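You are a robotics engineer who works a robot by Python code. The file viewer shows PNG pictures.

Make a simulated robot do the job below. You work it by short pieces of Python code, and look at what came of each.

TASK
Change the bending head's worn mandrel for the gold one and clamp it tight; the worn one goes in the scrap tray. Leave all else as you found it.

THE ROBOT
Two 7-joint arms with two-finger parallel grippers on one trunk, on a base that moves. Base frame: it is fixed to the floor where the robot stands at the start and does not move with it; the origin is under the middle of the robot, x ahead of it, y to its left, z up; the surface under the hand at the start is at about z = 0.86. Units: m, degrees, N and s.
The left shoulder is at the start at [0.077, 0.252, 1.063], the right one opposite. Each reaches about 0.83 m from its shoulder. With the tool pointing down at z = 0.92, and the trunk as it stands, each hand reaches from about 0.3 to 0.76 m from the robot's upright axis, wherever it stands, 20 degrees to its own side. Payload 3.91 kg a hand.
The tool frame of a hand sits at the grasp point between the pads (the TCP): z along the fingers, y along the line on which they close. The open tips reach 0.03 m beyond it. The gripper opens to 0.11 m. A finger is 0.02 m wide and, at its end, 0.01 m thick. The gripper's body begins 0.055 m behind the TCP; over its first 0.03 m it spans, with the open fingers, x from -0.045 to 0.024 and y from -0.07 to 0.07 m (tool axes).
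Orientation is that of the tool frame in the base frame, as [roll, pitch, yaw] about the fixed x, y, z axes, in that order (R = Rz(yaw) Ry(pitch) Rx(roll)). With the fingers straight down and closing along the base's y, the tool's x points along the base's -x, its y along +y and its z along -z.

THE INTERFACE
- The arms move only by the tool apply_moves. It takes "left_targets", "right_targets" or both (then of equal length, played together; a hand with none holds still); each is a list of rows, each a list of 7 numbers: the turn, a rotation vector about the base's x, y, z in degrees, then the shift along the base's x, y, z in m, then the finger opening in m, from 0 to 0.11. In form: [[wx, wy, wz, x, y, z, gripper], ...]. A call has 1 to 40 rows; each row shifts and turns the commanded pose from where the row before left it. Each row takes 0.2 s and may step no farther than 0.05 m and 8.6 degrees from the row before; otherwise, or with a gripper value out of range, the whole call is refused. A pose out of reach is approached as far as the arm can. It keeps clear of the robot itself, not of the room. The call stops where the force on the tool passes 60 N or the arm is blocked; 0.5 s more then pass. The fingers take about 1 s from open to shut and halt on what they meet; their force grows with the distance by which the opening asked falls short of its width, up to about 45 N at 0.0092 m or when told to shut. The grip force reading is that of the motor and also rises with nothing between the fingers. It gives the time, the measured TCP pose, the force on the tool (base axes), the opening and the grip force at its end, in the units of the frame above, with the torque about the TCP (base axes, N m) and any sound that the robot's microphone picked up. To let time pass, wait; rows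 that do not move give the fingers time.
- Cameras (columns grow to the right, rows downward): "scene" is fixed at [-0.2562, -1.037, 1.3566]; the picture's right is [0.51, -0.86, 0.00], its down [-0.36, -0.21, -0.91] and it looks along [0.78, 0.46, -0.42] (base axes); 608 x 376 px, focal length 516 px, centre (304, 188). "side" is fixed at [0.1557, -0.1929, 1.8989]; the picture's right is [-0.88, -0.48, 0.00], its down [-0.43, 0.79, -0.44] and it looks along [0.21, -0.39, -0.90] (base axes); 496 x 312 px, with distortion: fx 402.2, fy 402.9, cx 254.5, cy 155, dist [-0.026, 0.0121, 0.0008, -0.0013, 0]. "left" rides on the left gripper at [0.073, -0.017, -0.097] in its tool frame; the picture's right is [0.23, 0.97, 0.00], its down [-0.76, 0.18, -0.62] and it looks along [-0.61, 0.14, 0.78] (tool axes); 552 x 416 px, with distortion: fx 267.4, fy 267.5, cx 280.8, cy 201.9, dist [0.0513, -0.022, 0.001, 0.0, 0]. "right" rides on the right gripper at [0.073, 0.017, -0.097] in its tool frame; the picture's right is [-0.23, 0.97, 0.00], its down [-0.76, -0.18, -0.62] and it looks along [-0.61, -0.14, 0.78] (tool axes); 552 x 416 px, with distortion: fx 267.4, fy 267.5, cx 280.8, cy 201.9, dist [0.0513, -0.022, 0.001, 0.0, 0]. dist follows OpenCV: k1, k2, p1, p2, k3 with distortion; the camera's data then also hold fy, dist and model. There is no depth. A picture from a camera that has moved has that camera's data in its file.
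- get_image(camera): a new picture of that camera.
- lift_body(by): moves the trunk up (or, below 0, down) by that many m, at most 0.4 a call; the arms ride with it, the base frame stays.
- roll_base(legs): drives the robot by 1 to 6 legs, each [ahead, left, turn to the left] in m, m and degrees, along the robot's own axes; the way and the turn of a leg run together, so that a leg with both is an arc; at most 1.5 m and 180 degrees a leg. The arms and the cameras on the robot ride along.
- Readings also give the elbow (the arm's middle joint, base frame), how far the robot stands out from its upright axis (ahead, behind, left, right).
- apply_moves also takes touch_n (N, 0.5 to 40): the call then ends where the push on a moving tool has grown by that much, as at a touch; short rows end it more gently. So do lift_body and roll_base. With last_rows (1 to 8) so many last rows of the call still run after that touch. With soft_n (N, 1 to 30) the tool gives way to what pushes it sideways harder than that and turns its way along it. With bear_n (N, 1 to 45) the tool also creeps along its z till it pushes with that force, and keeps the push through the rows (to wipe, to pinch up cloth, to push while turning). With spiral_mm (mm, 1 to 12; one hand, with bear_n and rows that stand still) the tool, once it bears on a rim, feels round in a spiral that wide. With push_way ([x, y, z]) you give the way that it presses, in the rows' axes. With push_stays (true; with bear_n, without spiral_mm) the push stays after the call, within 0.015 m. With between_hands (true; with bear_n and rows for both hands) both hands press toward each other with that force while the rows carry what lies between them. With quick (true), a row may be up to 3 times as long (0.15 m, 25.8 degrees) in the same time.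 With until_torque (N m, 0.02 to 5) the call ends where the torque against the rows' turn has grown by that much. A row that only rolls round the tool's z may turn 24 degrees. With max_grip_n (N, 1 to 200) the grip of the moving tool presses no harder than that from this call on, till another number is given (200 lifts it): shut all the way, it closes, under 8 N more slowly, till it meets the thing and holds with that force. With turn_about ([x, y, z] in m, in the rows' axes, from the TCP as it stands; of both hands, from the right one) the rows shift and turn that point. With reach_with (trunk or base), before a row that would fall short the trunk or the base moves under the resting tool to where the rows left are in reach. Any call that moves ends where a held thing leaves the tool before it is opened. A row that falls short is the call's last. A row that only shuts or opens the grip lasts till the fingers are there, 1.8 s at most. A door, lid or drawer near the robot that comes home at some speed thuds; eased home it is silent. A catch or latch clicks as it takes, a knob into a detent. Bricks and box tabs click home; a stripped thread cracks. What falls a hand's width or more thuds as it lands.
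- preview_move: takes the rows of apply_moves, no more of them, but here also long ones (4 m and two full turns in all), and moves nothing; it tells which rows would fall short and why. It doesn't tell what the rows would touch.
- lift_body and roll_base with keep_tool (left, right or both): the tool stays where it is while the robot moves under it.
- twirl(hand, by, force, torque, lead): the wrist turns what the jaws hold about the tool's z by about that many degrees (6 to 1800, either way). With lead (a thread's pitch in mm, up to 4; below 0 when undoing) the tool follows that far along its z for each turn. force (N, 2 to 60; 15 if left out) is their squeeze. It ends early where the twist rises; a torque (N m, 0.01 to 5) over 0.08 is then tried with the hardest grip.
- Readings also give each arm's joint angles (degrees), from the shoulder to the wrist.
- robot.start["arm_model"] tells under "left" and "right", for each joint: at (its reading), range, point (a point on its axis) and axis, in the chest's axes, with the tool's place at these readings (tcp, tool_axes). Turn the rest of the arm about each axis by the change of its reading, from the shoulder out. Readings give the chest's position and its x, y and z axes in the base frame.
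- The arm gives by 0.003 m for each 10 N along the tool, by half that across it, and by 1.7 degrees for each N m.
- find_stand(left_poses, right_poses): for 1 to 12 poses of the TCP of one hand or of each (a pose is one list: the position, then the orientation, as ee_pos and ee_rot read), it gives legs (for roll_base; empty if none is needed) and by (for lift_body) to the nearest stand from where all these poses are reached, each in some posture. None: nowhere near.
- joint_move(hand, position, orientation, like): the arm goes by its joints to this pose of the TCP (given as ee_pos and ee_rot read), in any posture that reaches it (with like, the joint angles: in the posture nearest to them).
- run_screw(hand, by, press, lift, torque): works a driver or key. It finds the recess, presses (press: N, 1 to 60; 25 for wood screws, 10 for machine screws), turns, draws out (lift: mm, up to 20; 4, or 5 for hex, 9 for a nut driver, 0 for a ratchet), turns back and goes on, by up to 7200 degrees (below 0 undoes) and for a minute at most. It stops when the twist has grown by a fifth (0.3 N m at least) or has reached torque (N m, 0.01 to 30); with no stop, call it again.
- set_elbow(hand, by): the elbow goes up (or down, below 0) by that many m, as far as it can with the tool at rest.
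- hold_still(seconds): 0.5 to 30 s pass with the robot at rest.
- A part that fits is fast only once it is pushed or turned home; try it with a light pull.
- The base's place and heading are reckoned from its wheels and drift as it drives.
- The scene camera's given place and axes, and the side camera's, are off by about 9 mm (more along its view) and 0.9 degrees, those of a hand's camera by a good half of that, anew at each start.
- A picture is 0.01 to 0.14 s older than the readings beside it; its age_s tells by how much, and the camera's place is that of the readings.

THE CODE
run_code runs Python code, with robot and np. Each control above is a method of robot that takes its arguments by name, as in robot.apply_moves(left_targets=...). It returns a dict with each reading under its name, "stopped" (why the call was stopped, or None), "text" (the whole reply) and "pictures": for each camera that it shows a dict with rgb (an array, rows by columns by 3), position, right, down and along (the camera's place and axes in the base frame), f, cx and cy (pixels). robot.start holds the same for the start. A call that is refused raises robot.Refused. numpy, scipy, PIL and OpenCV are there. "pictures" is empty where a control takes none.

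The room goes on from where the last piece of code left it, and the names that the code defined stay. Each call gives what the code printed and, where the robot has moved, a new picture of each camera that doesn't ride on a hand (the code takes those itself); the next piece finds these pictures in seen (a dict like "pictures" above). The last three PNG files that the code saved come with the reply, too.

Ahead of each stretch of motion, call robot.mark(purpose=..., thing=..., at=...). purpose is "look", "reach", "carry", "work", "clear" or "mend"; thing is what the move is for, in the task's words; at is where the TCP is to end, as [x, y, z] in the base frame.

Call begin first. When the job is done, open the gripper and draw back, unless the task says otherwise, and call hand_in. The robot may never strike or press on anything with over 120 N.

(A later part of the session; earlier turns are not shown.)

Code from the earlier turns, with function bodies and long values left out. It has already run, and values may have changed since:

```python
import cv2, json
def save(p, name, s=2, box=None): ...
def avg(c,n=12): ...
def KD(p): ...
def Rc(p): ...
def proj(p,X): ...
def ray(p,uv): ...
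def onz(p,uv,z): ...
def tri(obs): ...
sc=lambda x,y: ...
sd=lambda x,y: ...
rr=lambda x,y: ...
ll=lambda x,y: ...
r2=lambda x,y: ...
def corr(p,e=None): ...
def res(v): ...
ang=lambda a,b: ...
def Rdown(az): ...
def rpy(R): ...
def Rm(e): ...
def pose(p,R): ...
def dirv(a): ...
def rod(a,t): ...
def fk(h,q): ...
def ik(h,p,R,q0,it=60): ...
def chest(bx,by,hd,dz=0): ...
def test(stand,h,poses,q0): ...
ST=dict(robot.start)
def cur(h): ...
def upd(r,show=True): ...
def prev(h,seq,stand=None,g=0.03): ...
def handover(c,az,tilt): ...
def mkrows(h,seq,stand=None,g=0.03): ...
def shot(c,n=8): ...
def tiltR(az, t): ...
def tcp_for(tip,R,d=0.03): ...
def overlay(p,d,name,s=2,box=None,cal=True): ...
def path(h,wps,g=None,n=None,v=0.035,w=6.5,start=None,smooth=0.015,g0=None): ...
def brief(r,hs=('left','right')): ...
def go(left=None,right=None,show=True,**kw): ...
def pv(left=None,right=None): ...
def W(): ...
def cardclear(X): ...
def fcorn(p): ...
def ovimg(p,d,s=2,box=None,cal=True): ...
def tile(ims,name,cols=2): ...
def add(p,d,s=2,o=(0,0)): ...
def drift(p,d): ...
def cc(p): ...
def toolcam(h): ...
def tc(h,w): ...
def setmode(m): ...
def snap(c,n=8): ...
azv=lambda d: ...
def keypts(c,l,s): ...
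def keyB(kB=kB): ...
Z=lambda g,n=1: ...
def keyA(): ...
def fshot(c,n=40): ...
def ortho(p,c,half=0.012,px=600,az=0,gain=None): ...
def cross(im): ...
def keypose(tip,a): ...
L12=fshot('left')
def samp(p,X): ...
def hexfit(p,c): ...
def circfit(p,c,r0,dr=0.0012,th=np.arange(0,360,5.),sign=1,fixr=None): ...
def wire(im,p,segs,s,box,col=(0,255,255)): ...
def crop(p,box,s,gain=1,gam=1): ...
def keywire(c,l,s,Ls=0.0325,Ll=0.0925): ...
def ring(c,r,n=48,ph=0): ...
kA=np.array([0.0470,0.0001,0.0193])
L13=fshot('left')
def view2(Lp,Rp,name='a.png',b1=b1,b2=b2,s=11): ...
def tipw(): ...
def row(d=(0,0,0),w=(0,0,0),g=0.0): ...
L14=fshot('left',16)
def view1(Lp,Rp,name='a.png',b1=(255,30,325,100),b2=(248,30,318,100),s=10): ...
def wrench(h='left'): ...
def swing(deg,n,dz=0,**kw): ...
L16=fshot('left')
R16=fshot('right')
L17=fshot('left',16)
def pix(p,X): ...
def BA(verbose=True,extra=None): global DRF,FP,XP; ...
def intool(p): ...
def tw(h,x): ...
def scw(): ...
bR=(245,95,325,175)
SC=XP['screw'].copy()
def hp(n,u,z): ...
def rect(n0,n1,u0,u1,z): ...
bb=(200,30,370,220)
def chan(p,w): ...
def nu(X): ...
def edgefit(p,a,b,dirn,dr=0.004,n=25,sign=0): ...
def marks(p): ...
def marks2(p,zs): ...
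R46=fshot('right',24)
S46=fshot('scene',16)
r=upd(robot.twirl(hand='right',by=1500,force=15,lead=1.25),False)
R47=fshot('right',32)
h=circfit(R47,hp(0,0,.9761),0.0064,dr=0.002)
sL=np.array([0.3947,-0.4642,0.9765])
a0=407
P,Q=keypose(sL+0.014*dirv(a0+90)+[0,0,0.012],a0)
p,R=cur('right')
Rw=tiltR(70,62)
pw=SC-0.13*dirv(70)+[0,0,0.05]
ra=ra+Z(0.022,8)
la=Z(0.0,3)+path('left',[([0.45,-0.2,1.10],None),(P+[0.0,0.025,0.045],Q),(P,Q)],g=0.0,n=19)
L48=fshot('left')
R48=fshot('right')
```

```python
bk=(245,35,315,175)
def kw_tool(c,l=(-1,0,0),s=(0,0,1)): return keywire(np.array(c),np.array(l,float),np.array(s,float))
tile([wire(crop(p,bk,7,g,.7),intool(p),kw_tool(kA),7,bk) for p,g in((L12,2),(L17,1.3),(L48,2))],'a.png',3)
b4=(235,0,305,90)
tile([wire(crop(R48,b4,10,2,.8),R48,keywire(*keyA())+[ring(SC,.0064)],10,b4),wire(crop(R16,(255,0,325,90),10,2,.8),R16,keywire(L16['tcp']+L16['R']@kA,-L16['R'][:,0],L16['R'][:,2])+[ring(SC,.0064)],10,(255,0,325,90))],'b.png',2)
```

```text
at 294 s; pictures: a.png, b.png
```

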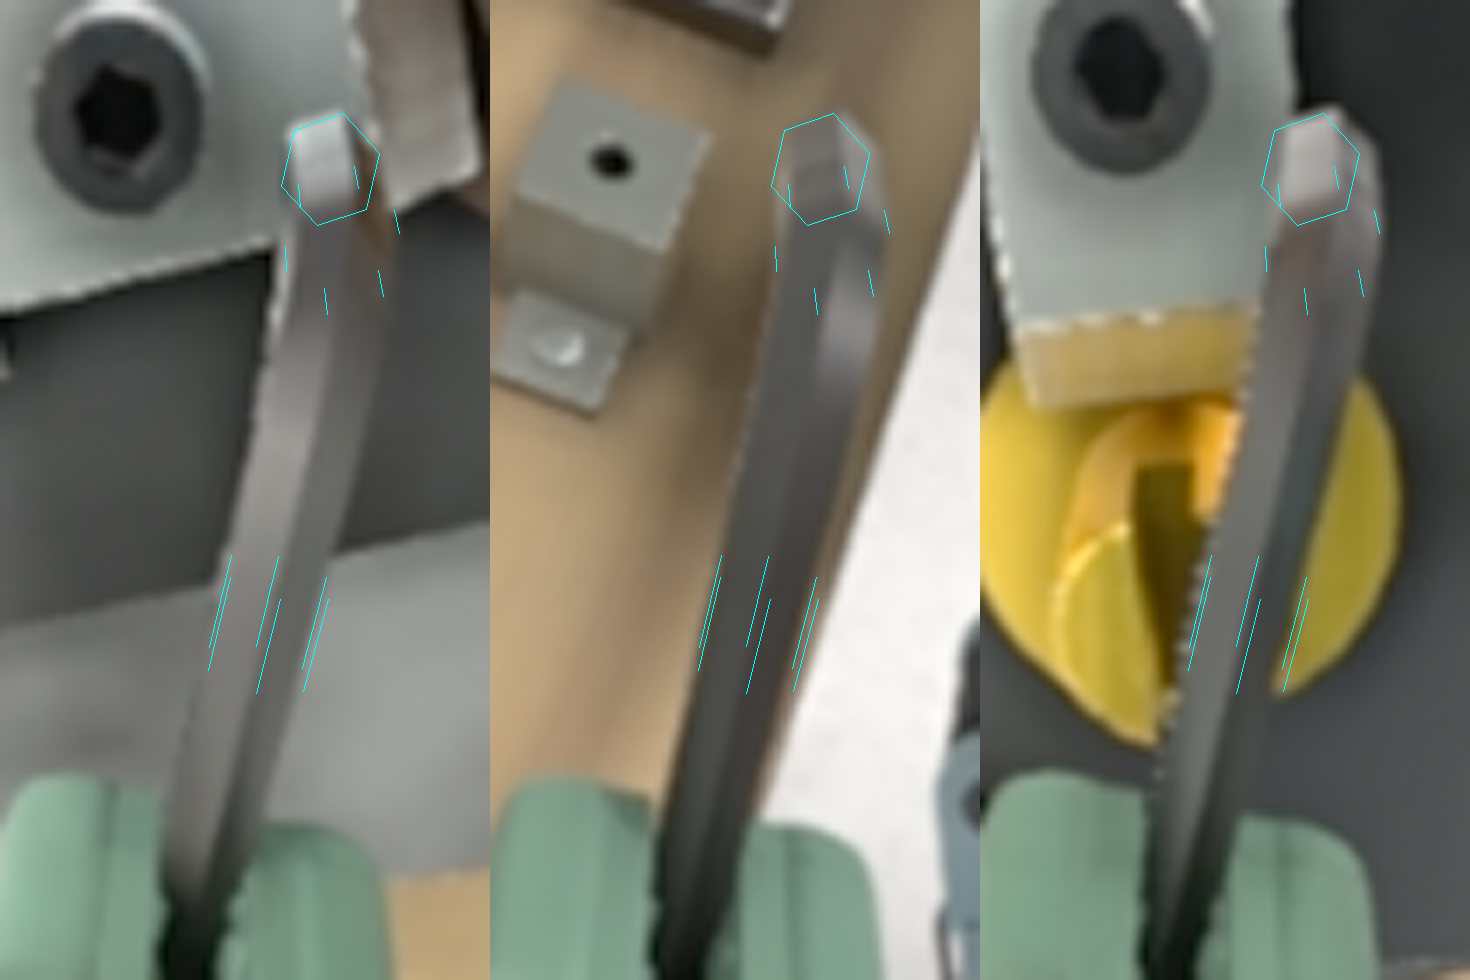

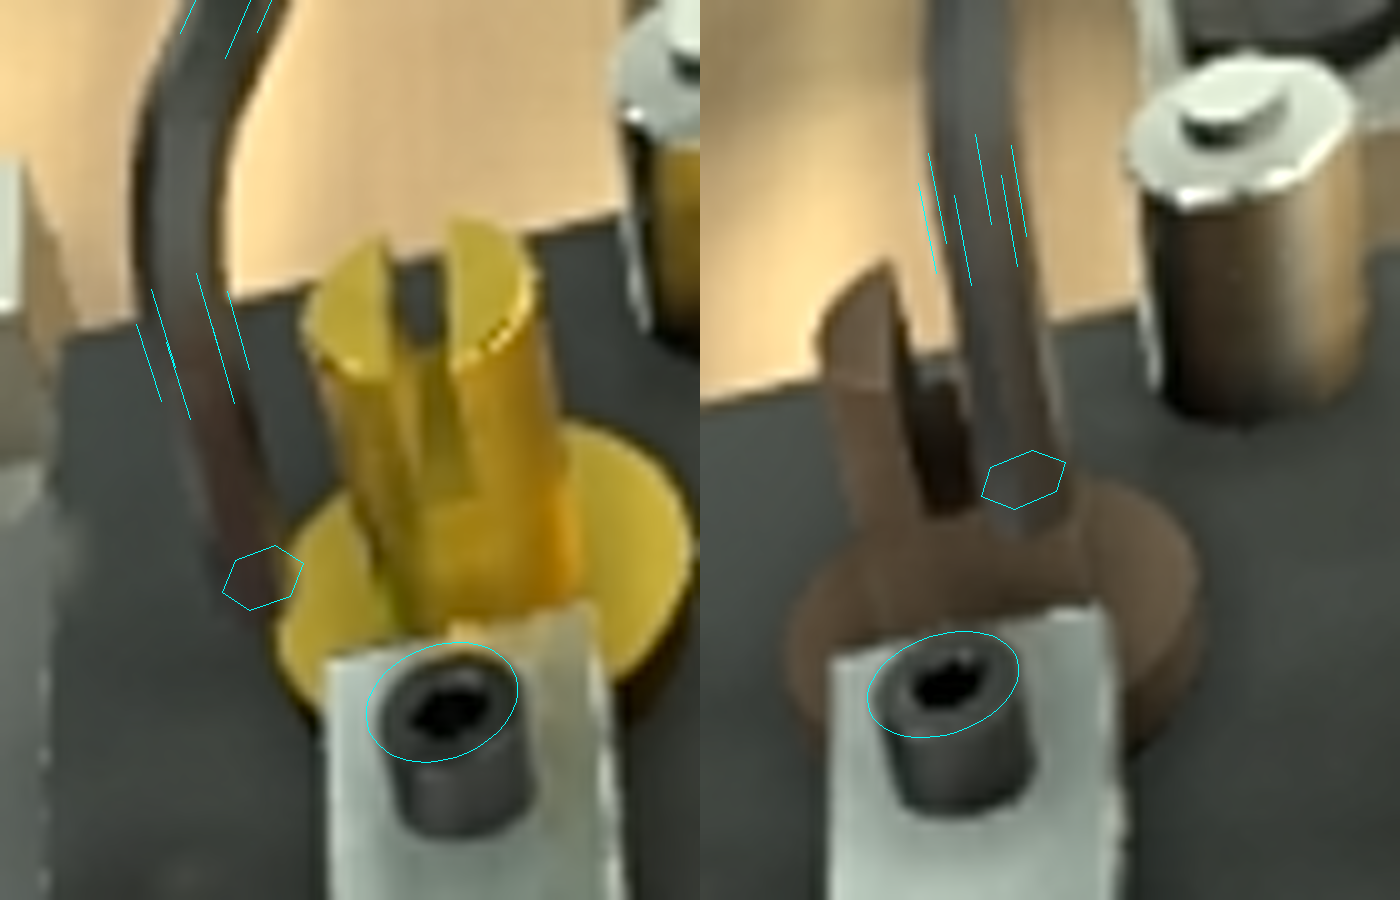

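```python
tipA=np.array([0.0472,0.0012,0.0518]); kA=np.array([0.0470,0.0003,0.0193]); sA=(tipA-kA)/np.linalg.norm(tipA-kA)
RX=rod(np.array([1.,0,0]),np.radians(1.5))
def keypose(tip,a): R=Rdown(a+180)@RX; return np.array(tip)-R@tipA,R
def keyA():
    p,R=cur('left'); return p+R@kA,-R[:,0],R@sA
sL=np.array([0.3949,-0.4650,0.9778])+0.0002*dirv(227)
P,Q=keypose(sL+[0,0,0.002],393)
go(left=path('left',[(P,Q)],g=0.0,n=5)+Z(0.0,1))
L49=fshot('left');R49=fshot('right')
view2(L49,R49,b1=(255,30,325,100),b2=(243,30,313,100)); print(tipw())
print(circfit(intool(L49),[0.047,0.001,0.054],0.0064,th=np.r_[np.arange(-120,-50,3.),np.arange(50,110,3.)],fixr=0.00637),circfit(intool(L49),[0.047,0.001,0.054],0.0064,th=np.arange(-110,110,3.)))
print('before',circfit(intool(L13),[0.047,0.0,0.054],0.0064,th=np.arange(-110,110,3.)),circfit(intool(L14),[0.047,0.0,0.048],0.0064,th=np.arange(-110,110,3.)))
```

```text
t 295.1 stopped: None
left ee_pos=[0.4335, -0.44, 1.0331] ee_rot=[-178.3, 0.1, -147.4] ft_force=[-0.2, -0.3, -0.6] ft_torque=[-0.01, 0.01, -0.01] width=0.0045 finger_force=44.5 joint angles=[109.4, -1.2, -84.1, 92.7, 87.9, -94.9, 141.4]
  > left joints allow a turn about the tool's z of: [310.0, -30.0]
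[ 0.394  -0.4657  0.9812]
(array([0.0466, 0.001 , 0.054 ]), np.float64(0.0064), np.float64(0.09600996212528011)) (array([0.0469, 0.0009, 0.054 ]), np.float64(0.006201009551912865), np.float64(0.07594329185440499))
before (array([ 0.0483, -0.0004,  0.054 ]), np.float64(0.0062513400193647106), np.float64(0.0760169737425288)) (array([0.0472, 0.0003, 0.048 ]), np.float64(0.006252671143306576), np.float64(0.06713695268613767))
at 295 s; pictures: scene, side, a.png
```

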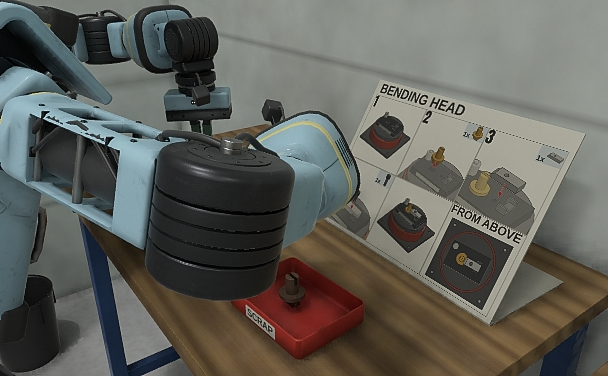

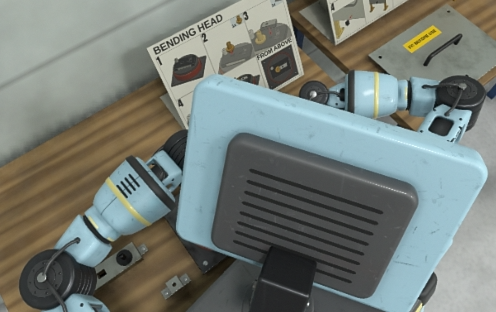

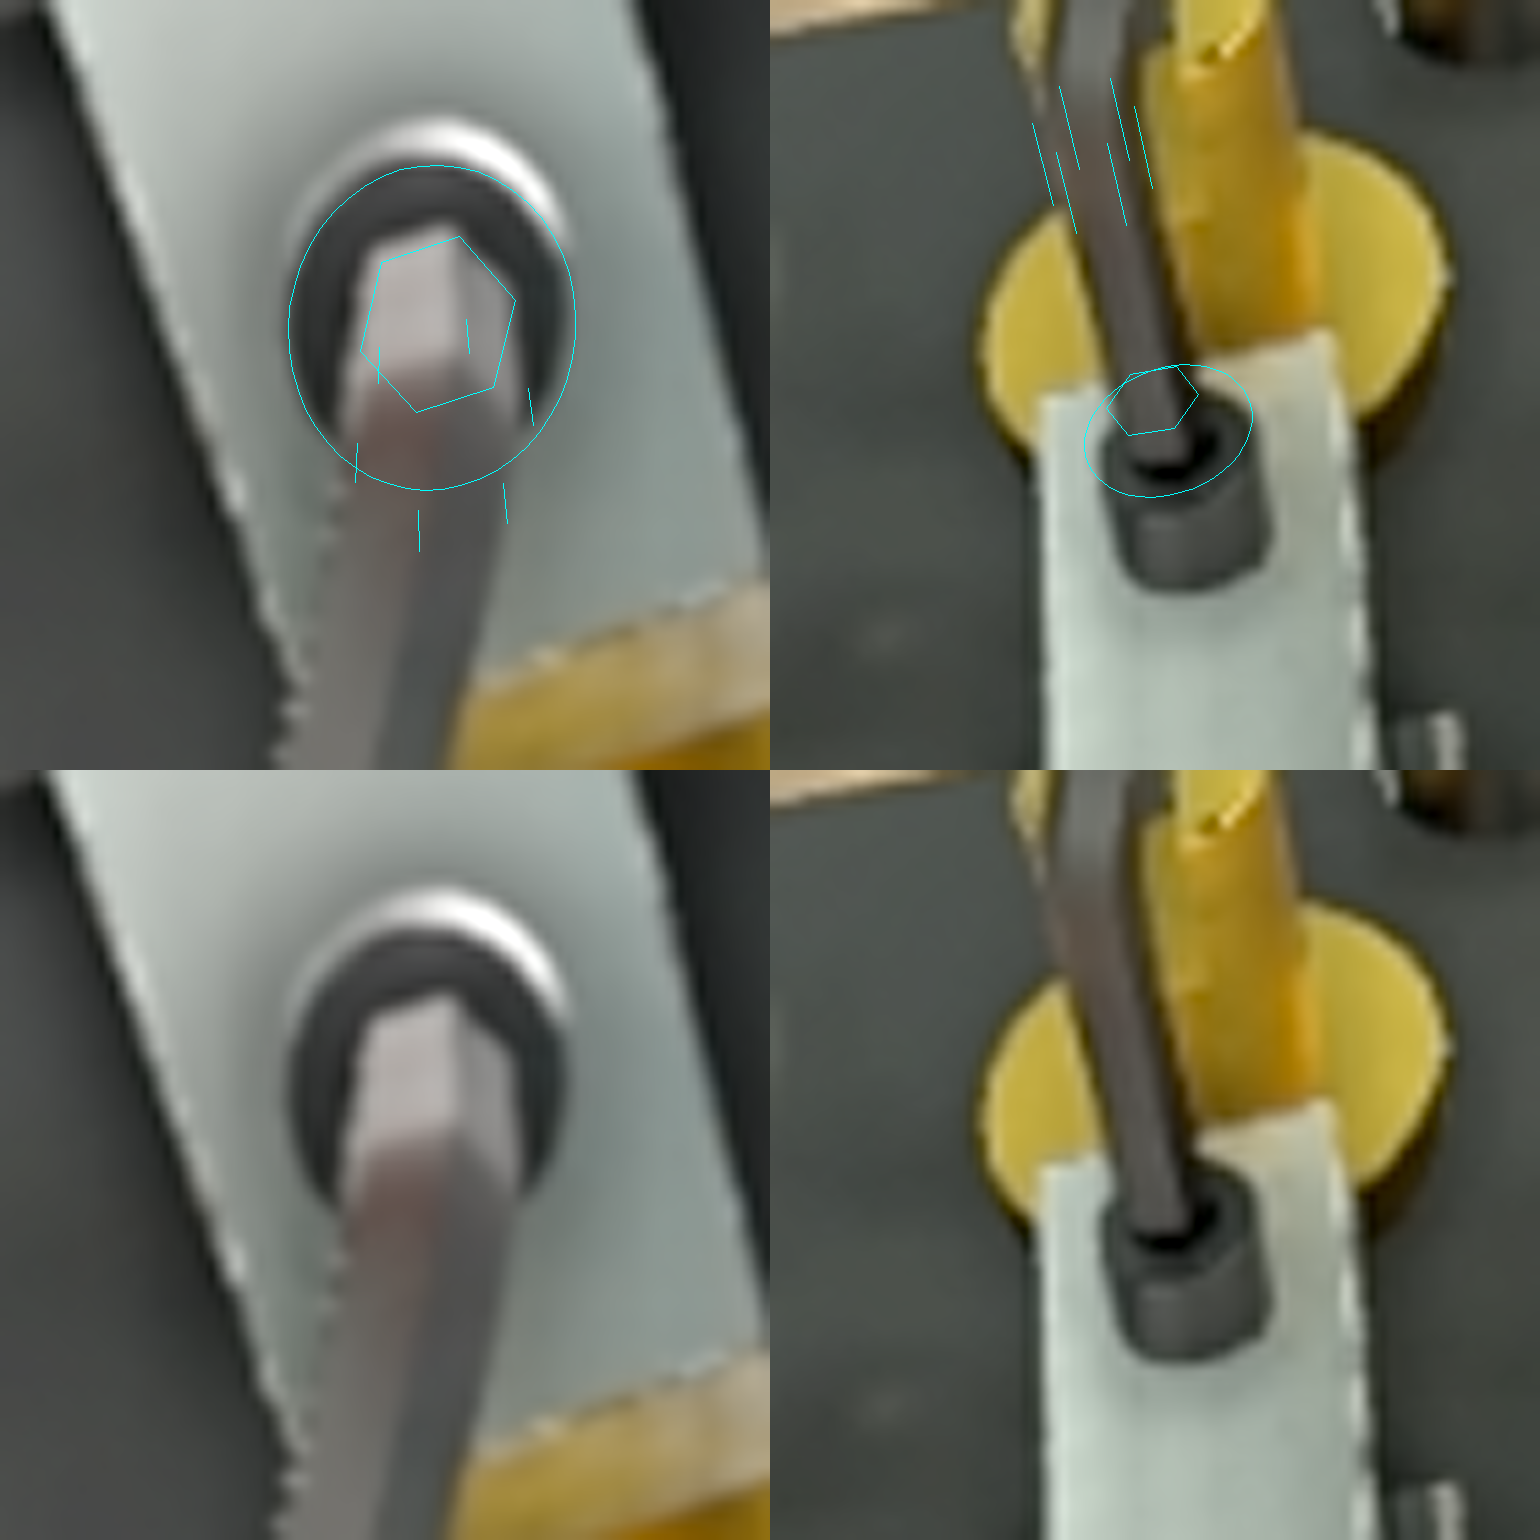

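```python
robot.mark(purpose="work",thing="clamp screw",at=list(map(float,keypose(sL-[0,0,0.004],370)[0])))
r=go(left=[row((0.0006,0,-0.0005))]+[row((0,0,-0.0007))]*13,touch_n=4)
print(tipw())
L50=fshot('left',16);R50=fshot('right',16)
view1(L50,R50,b2=(243,20,313,90))
print(cv2.phaseCorrelate(R49['fl'][0:38,255:285].mean(2),R50['fl'][0:38,255:285].mean(2)))
tile([crop(R49,(243,0,313,90),8,2,.7),crop(R50,(243,0,313,90),8,2,.7)],'b.png')
```

```text
t 297.2 stopped: stopped in row 8 (left hand): the force on the tool changed by as much as was asked; the commanded pose now lies on the row's line, as far along as the tool got
left ee_pos=[0.4342, -0.4389, 1.0304] ee_rot=[-178.3, 0.0, -147.3] ft_force=[-0.4, -0.6, 0.8] ft_torque=[0.01, 0.03, -0.01] width=0.0045 finger_force=45.7 joint angles=[109.1, -1.2, -84.3, 92.6, 87.7, -94.8, 141.3]
  > left joints allow a turn about the tool's z of: [310.0, -30.0]
  > stopped in row 8 (left hand): the force on the tool changed by as much as was asked; the commanded pose now lies on the row's line, as far along as the tool got
[ 0.3947 -0.4647  0.9786]
((0.37321812349998673, 0.22876287829167552), 0.6147326449553172)
at 297 s; pictures: scene, side, a.png, b.png
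```

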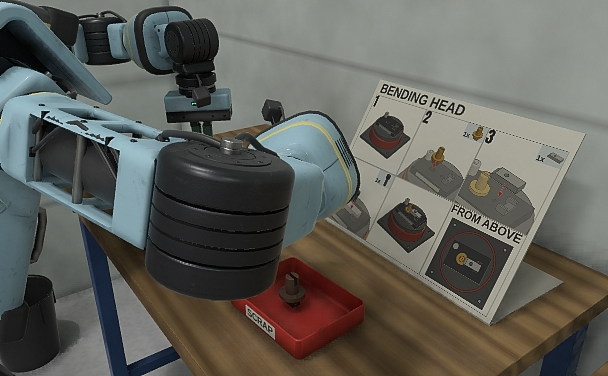

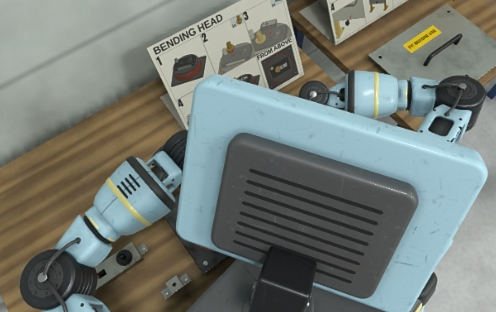

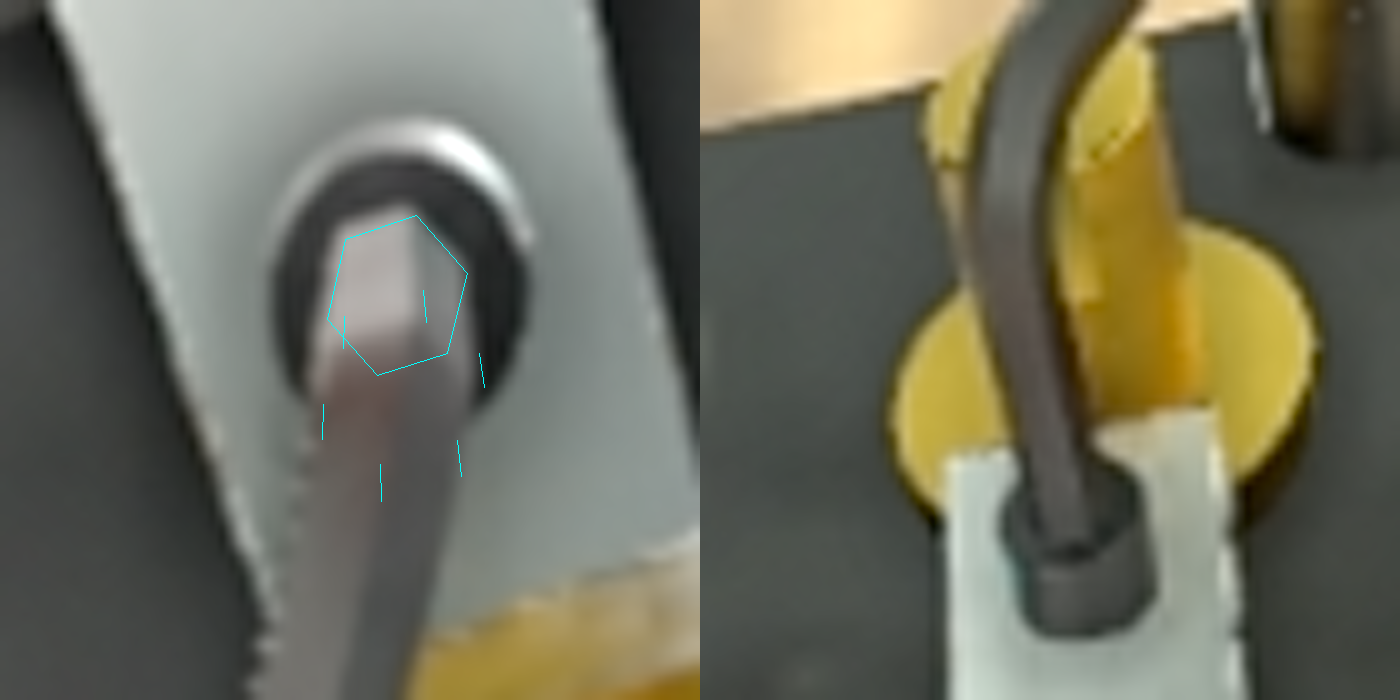

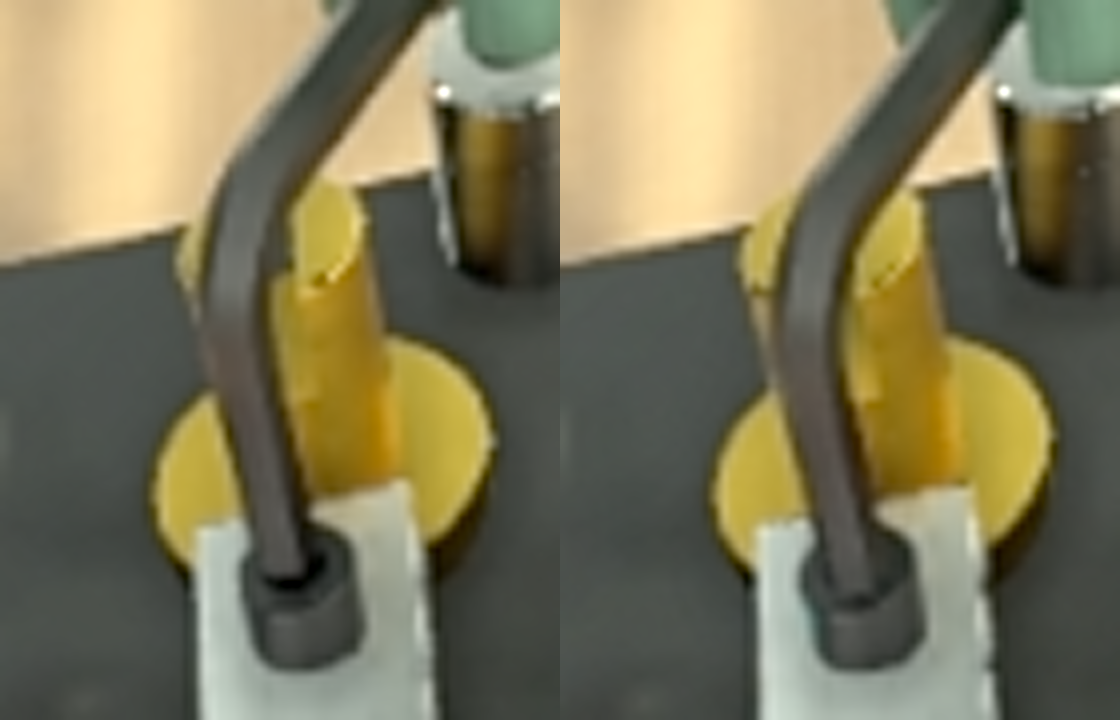

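```python
print(circfit(intool(L50),[0.047,0.001,0.0515],0.0064,th=np.arange(-110,110,3.)))
r=go(left=[row((0.00015,0.0009,0.0002)),row((0,0,-0.0003))]+[row((0,0,-0.0007))]*11,touch_n=4)
print(tipw())
L51=fshot('left',16);R51=fshot('right',16)
print(circfit(intool(L51),[0.047,0.001,0.048],0.0064,th=np.arange(-110,110,3.)))
view1(L51,R51,b2=(243,20,313,90))
```

```text
(array([0.047 , 0.0014, 0.0515]), np.float64(0.0061791148361839505), np.float64(0.0697311752726099))
t 300.2 stopped: stopped in row 12 (left hand): the force on the tool changed by as much as was asked; the commanded pose now lies on the row's line, as far along as the tool got
left ee_pos=[0.4352, -0.4386, 1.0249] ee_rot=[-178.3, -0.4, -147.2] ft_force=[-0.9, -1.1, 0.3] ft_torque=[-0.05, -0.01, 0.02] width=0.0045 finger_force=44.8 joint angles=[108.5, -0.8, -84.4, 92.9, 87.2, -94.3, 141.3]
  > left joints allow a turn about the tool's z of: [310.0, -30.0]
  > stopped in row 12 (left hand): the force on the tool changed by as much as was asked; the commanded pose now lies on the row's line, as far along as the tool got
[ 0.3954 -0.4646  0.9734]
(array([0.0475, 0.0008, 0.048 ]), np.float64(0.0062926127551744685), np.float64(0.07727620864814928))
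at 300 s; pictures: scene, side, a.png
```

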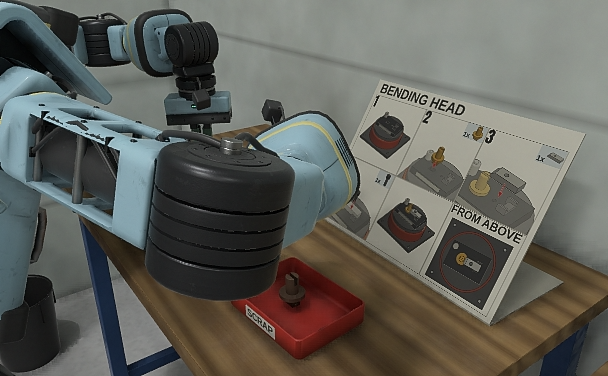

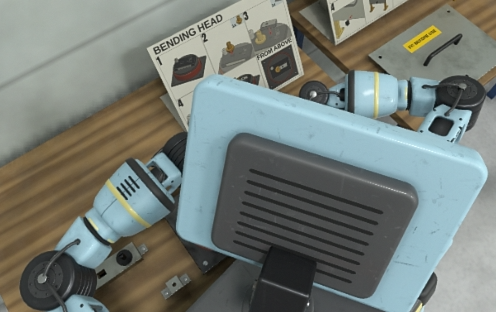

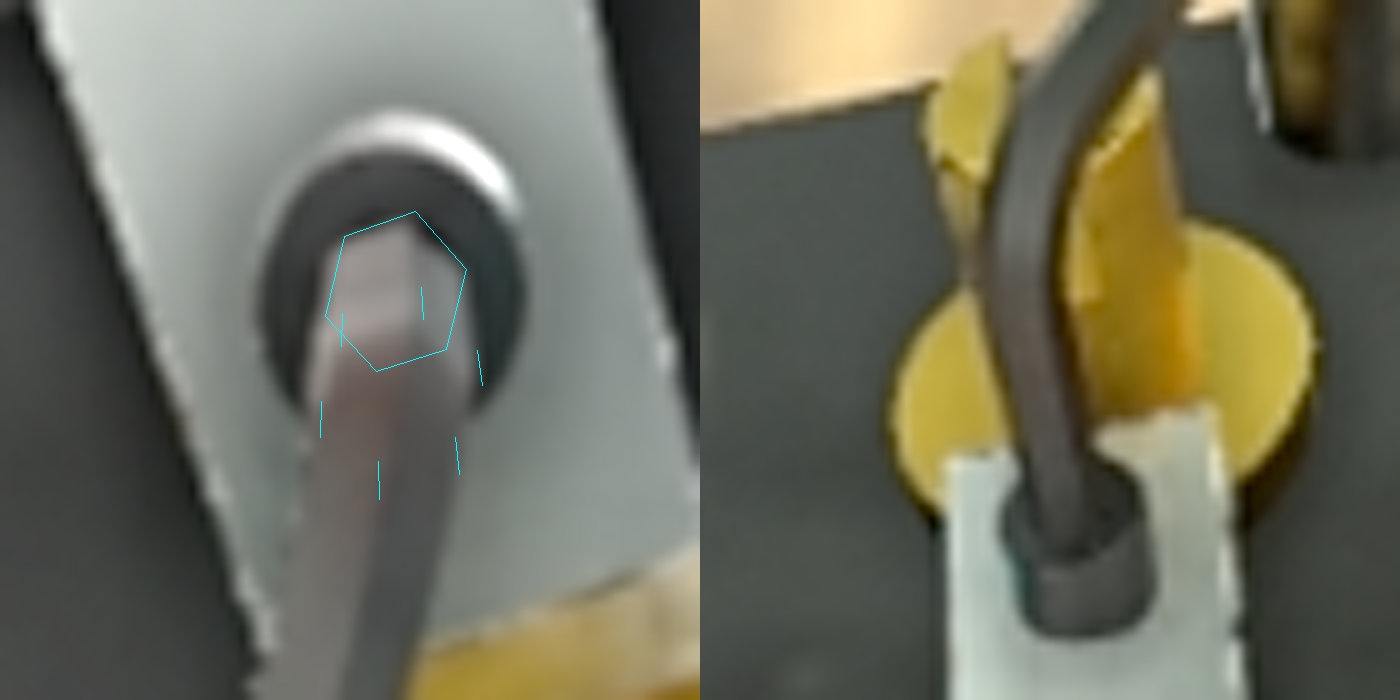

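```python
axT=np.array([0.0475,0.0008,0.05])
def wrench(h='left'):
    F=np.array(ST[h+'_ft_force']);T=np.array(ST[h+'_ft_torque']); p,R=cur(h)
    Ta=T+np.cross(-R@axT,F)
    print('a=%.1f'%((azv(R[:,0])+180)%360),'F tool',np.round(R.T@F,1),'T tool',np.round(R.T@T,2),'T at socket (tool)',np.round(R.T@Ta,2),'axis',nu(p+R@axT),round((p+R@axT)[2],4))
    return R.T@F,Ta[2]
def swing(deg,n,dz=0,d=np.zeros(3),**kw):
    p,R=cur('left'); r=go(left=[row((d+[0,0,dz])/n,(0,0,deg/n))]*n,turn_about=list(map(float,R@axT)),show=False,**kw)
    known=('clock','left','right','trunk','robot x','stands','chest')
    for ln in r['text'].split('\n'):
        if not ln.startswith(known): print('  >',ln)
    return wrench()
F,T=swing(-6,2,dz=-0.0003)
for i in range(5):
    if abs(T)>0.45 or np.linalg.norm(F)>12: break
    F,T=swing(-3,1)
L52=fshot('left',16);R52=fshot('right',16); view1(L52,R52,b2=(243,20,313,90))
```

```text
a=27.4 F tool [ 1.1  1.7 -0. ] T tool [-0.06  0.07 -0.2 ] T at socket (tool) [ 0.03  0.01 -0.28] axis [-0.38 -0.71] 0.9755
a=23.9 F tool [ 1.4  3.  -0.3] T tool [-0.03  0.04 -0.19] T at socket (tool) [ 0.12 -0.05 -0.33] axis [-1.07 -0.64] 0.975
a=21.3 F tool [ 0.3  3.8 -1.3] T tool [ 0.    0.13 -0.21] T at socket (tool) [ 0.19  0.06 -0.4 ] axis [-0.35 -0.65] 0.976
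a=18.4 F tool [1.4 3.  0.2] T tool [ 0.02  0.01 -0.23] T at socket (tool) [ 0.17 -0.05 -0.37] axis [-0.99 -0.25] 0.9763
a=15.1 F tool [ 1.8  3.6 -1.9] T tool [ 0.02  0.09 -0.3 ] T at socket (tool) [ 0.19 -0.09 -0.47] axis [-0.03 -0.59] 0.9761
at 303 s; pictures: scene, side, a.png
```

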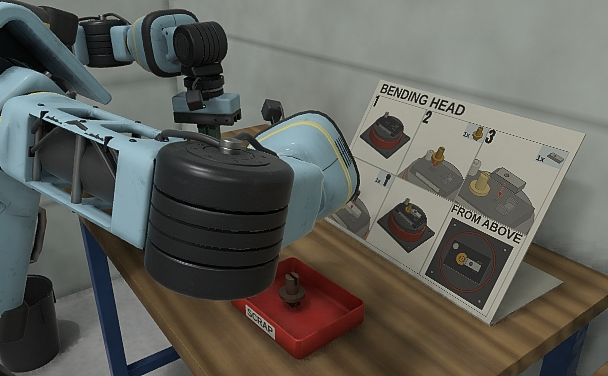

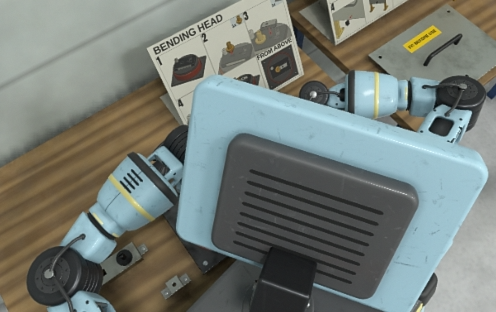

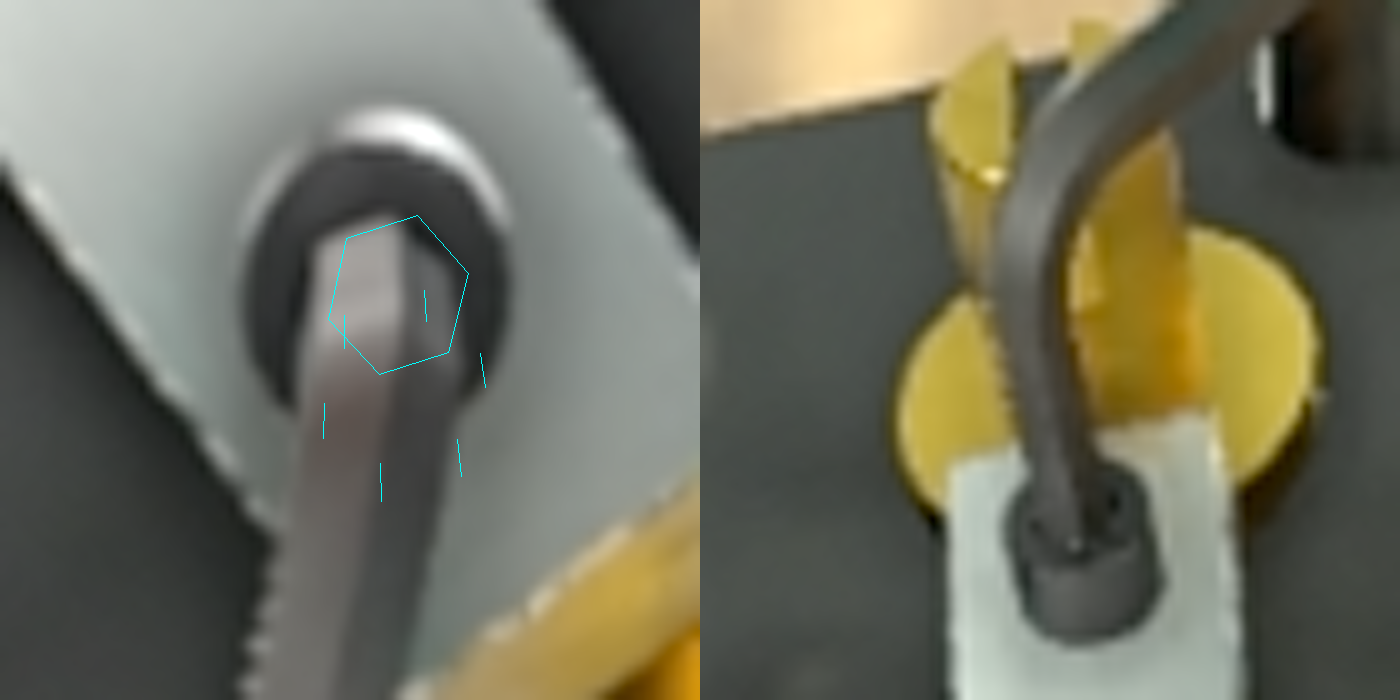

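```python
Tprev=abs(T)
for i in range(4):
    R=cur('left')[1]; d=R@np.array([0,0.00012*max(0,F[1]-2),0]); d[2]=0
    F,T=swing(-12,3,d=d)
    if abs(T)>1.1 or np.linalg.norm(F)>14 or abs(T)<Tprev+0.05: break
    Tprev=abs(T)
L52=fshot('left',16);R52=fshot('right',16); view1(L52,R52,b2=(243,20,313,90))
```

```text
a=3.7 F tool [ 1.7  3.5 -2.5] T tool [ 0.    0.16 -0.42] T at socket (tool) [ 0.18 -0.04 -0.59] axis [-0.17  0.22] 0.9758
a=351.8 F tool [ 5.3  6.  -0.8] T tool [-0.17 -0.08 -0.47] T at socket (tool) [ 0.13 -0.38 -0.75] axis [-1.64  1.06] 0.9751
a=339.9 F tool [3.7 4.5 1. ] T tool [-0.05  0.04 -0.68] T at socket (tool) [ 0.17 -0.1  -0.89] axis [-0.92  1.69] 0.9765
a=328.5 F tool [ 3.2  5.2 -0.3] T tool [-0.07 -0.01 -0.88] T at socket (tool) [ 0.19 -0.18 -1.12] axis [-0.18  3.37] 0.9749
at 307 s; pictures: scene, side, a.png
```

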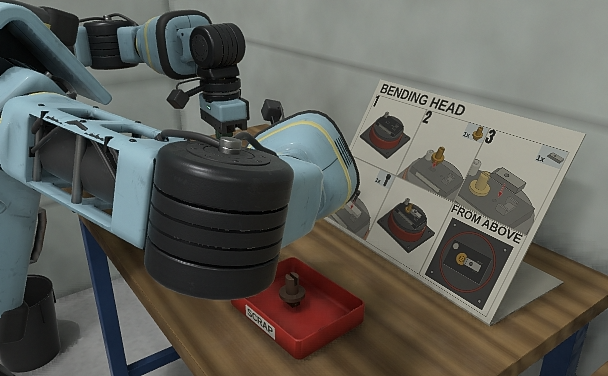

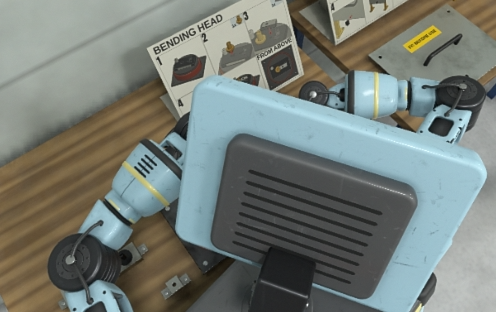

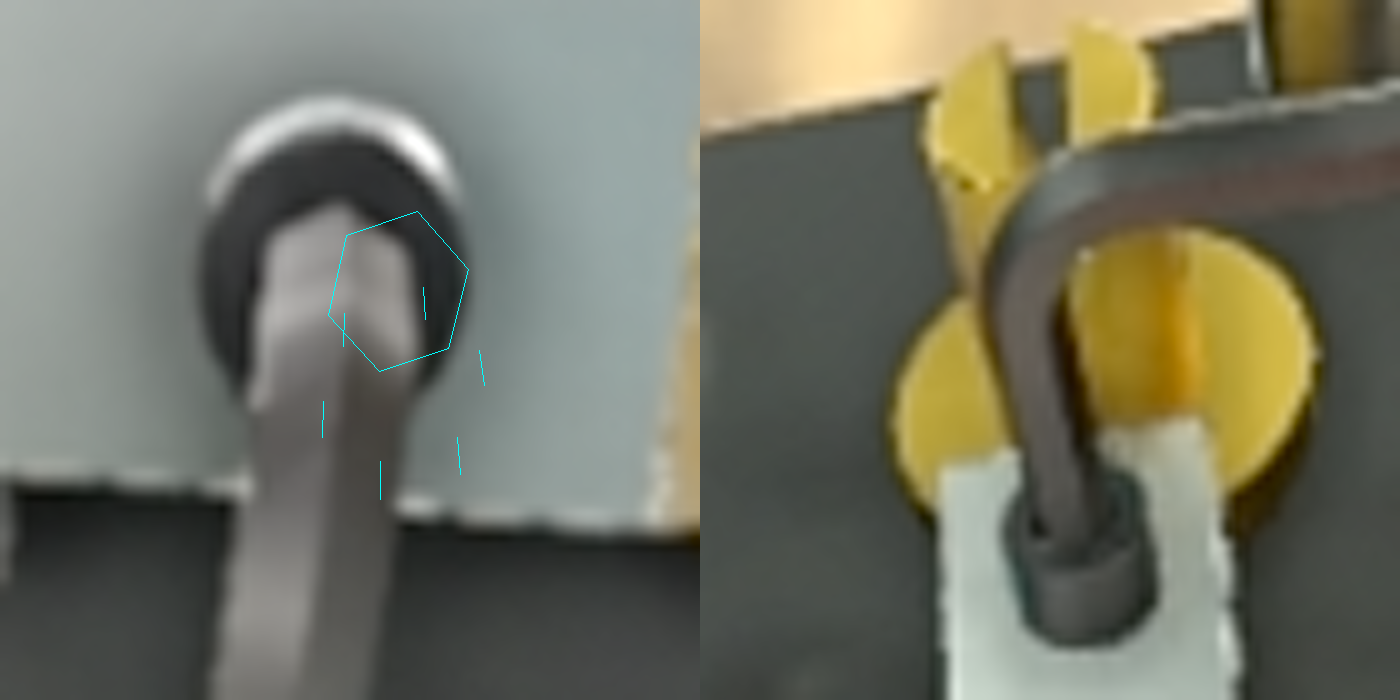

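```python
b5=(235,10,330,140)
tile([crop(R48,b5,8,1.6,.8),crop(R52,b5,8,1.6,.8)],'a.png')
save(L52,'b.png',2)
print(ST['left_width'],ST['left_finger_force'])
```

```text
0.0052 44.8
at 307 s; pictures: a.png, b.png
```

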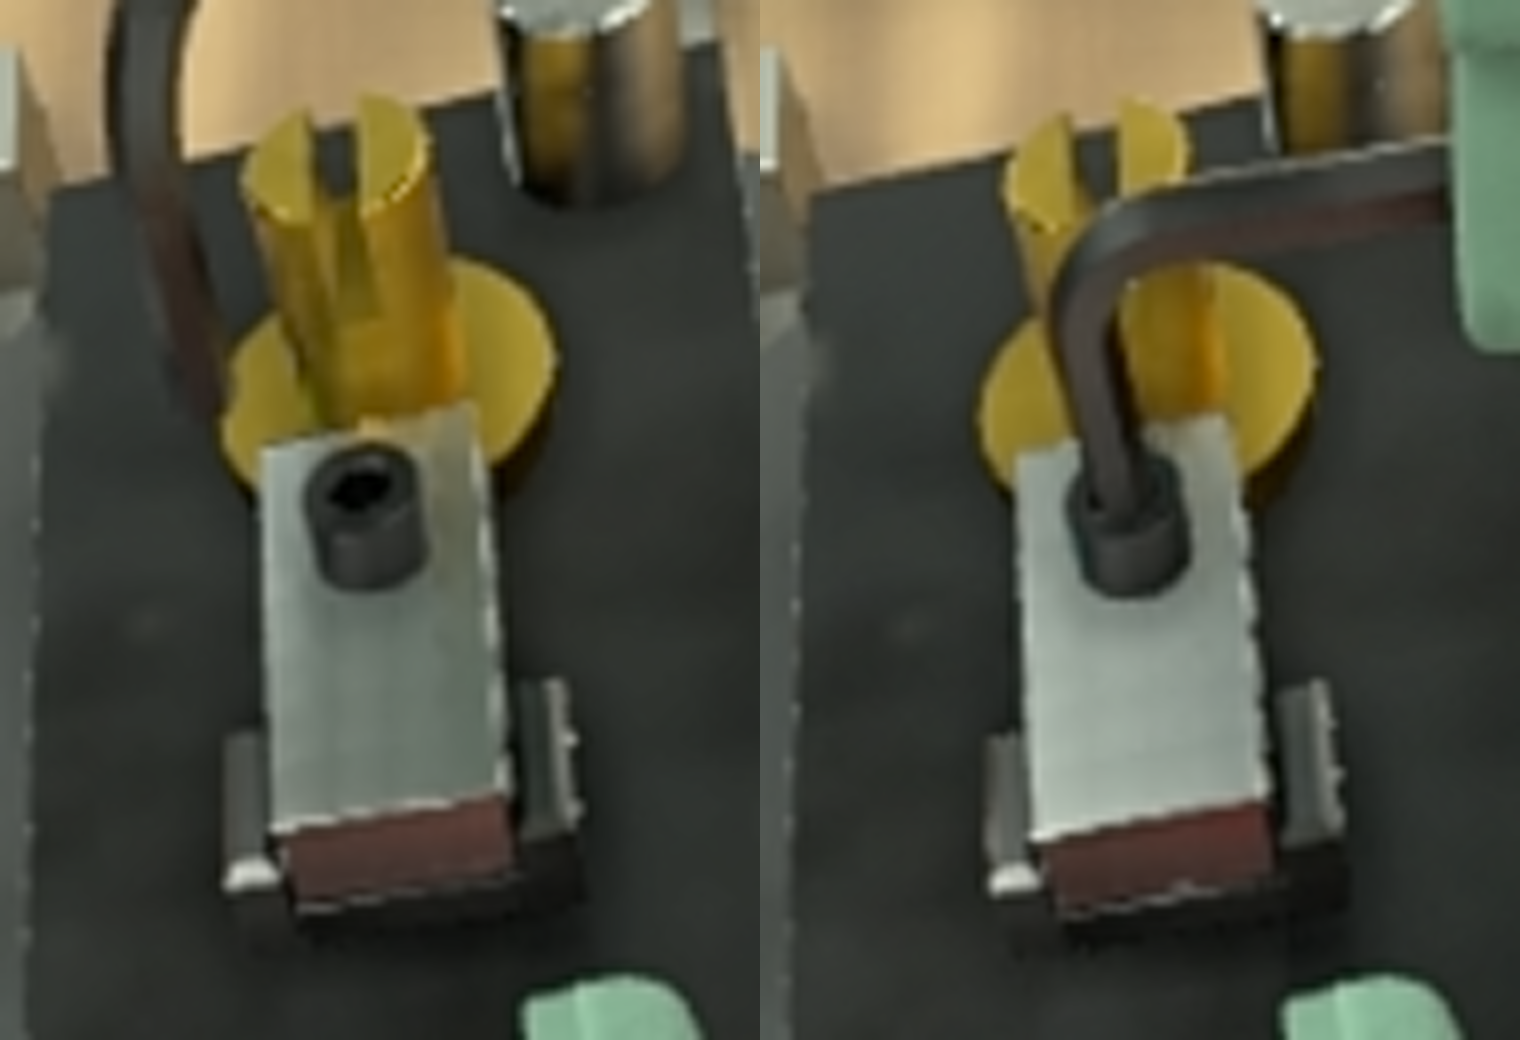

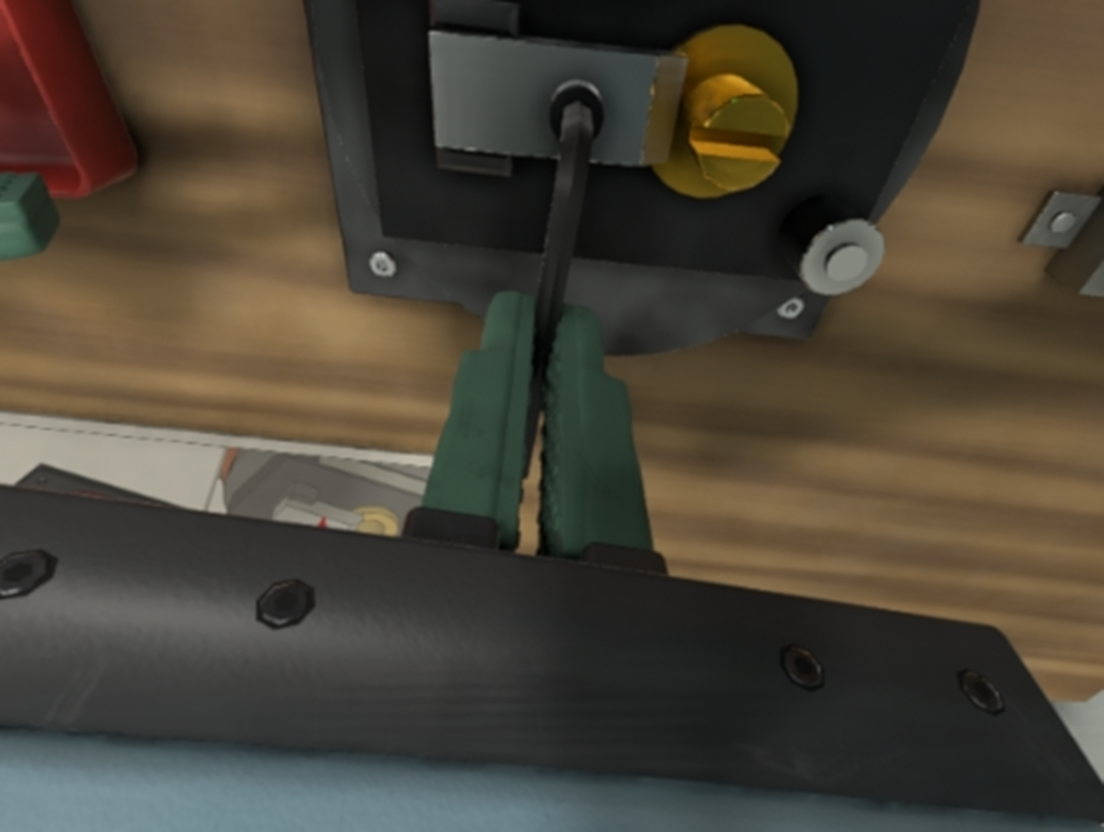

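```python
robot.mark(purpose="clear",thing="clamp screw",at=list(map(float,cur('left')[0]+[0,0,0.015])))
R=cur('left')[1]
d=R@np.array([0.0006,-0.0031,0]); d[2]=0
F,T=swing(6.5,2,d=d)
if abs(T)<0.2 and np.linalg.norm(F)<6:
    r=go(left=[row((0,0,0.002)),row((0,0,0.003)),row((0,0,0.005)),row((0,0,0.005))],touch_n=8)
L53=fshot('left',24);R53=fshot('right',24)
tile([wire(crop(L53,bk,7,2,.7),intool(L53),kw_tool(kA),7,bk),wire(crop(R53,(240,0,400,140),7,1.6,.8),R53,keywire(*keyA()),7,(240,0,400,140))],'a.png',1)
```

```text
a=333.1 F tool [-0.9  3.8 -0.6] T tool [-0.11  0.07  0.06] T at socket (tool) [ 0.08  0.09 -0.12] axis [-0.46 -0.22] 0.9749
t 309.3 stopped: stopped in row 4 (left hand): the force on the tool changed by as much as was asked; the commanded pose now lies on the row's line, as far along as the tool got
left ee_pos=[0.4367, -0.4853, 1.0266] ee_rot=[-178.8, 0.0, 152.9] ft_force=[-0.9, 2.8, 0.4] ft_torque=[0.11, 0.12, 0.04] width=0.0046 finger_force=45.1 joint angles=[108.9, -9.2, -84.2, 79.5, 87.6, -94.7, 76.7]
  > left joints allow a turn about the tool's z of: [240.0, -90.0]
  > stopped in row 4 (left hand): the force on the tool changed by as much as was asked; the commanded pose now lies on the row's line, as far along as the tool got
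at 309 s; pictures: scene, side, a.png
```

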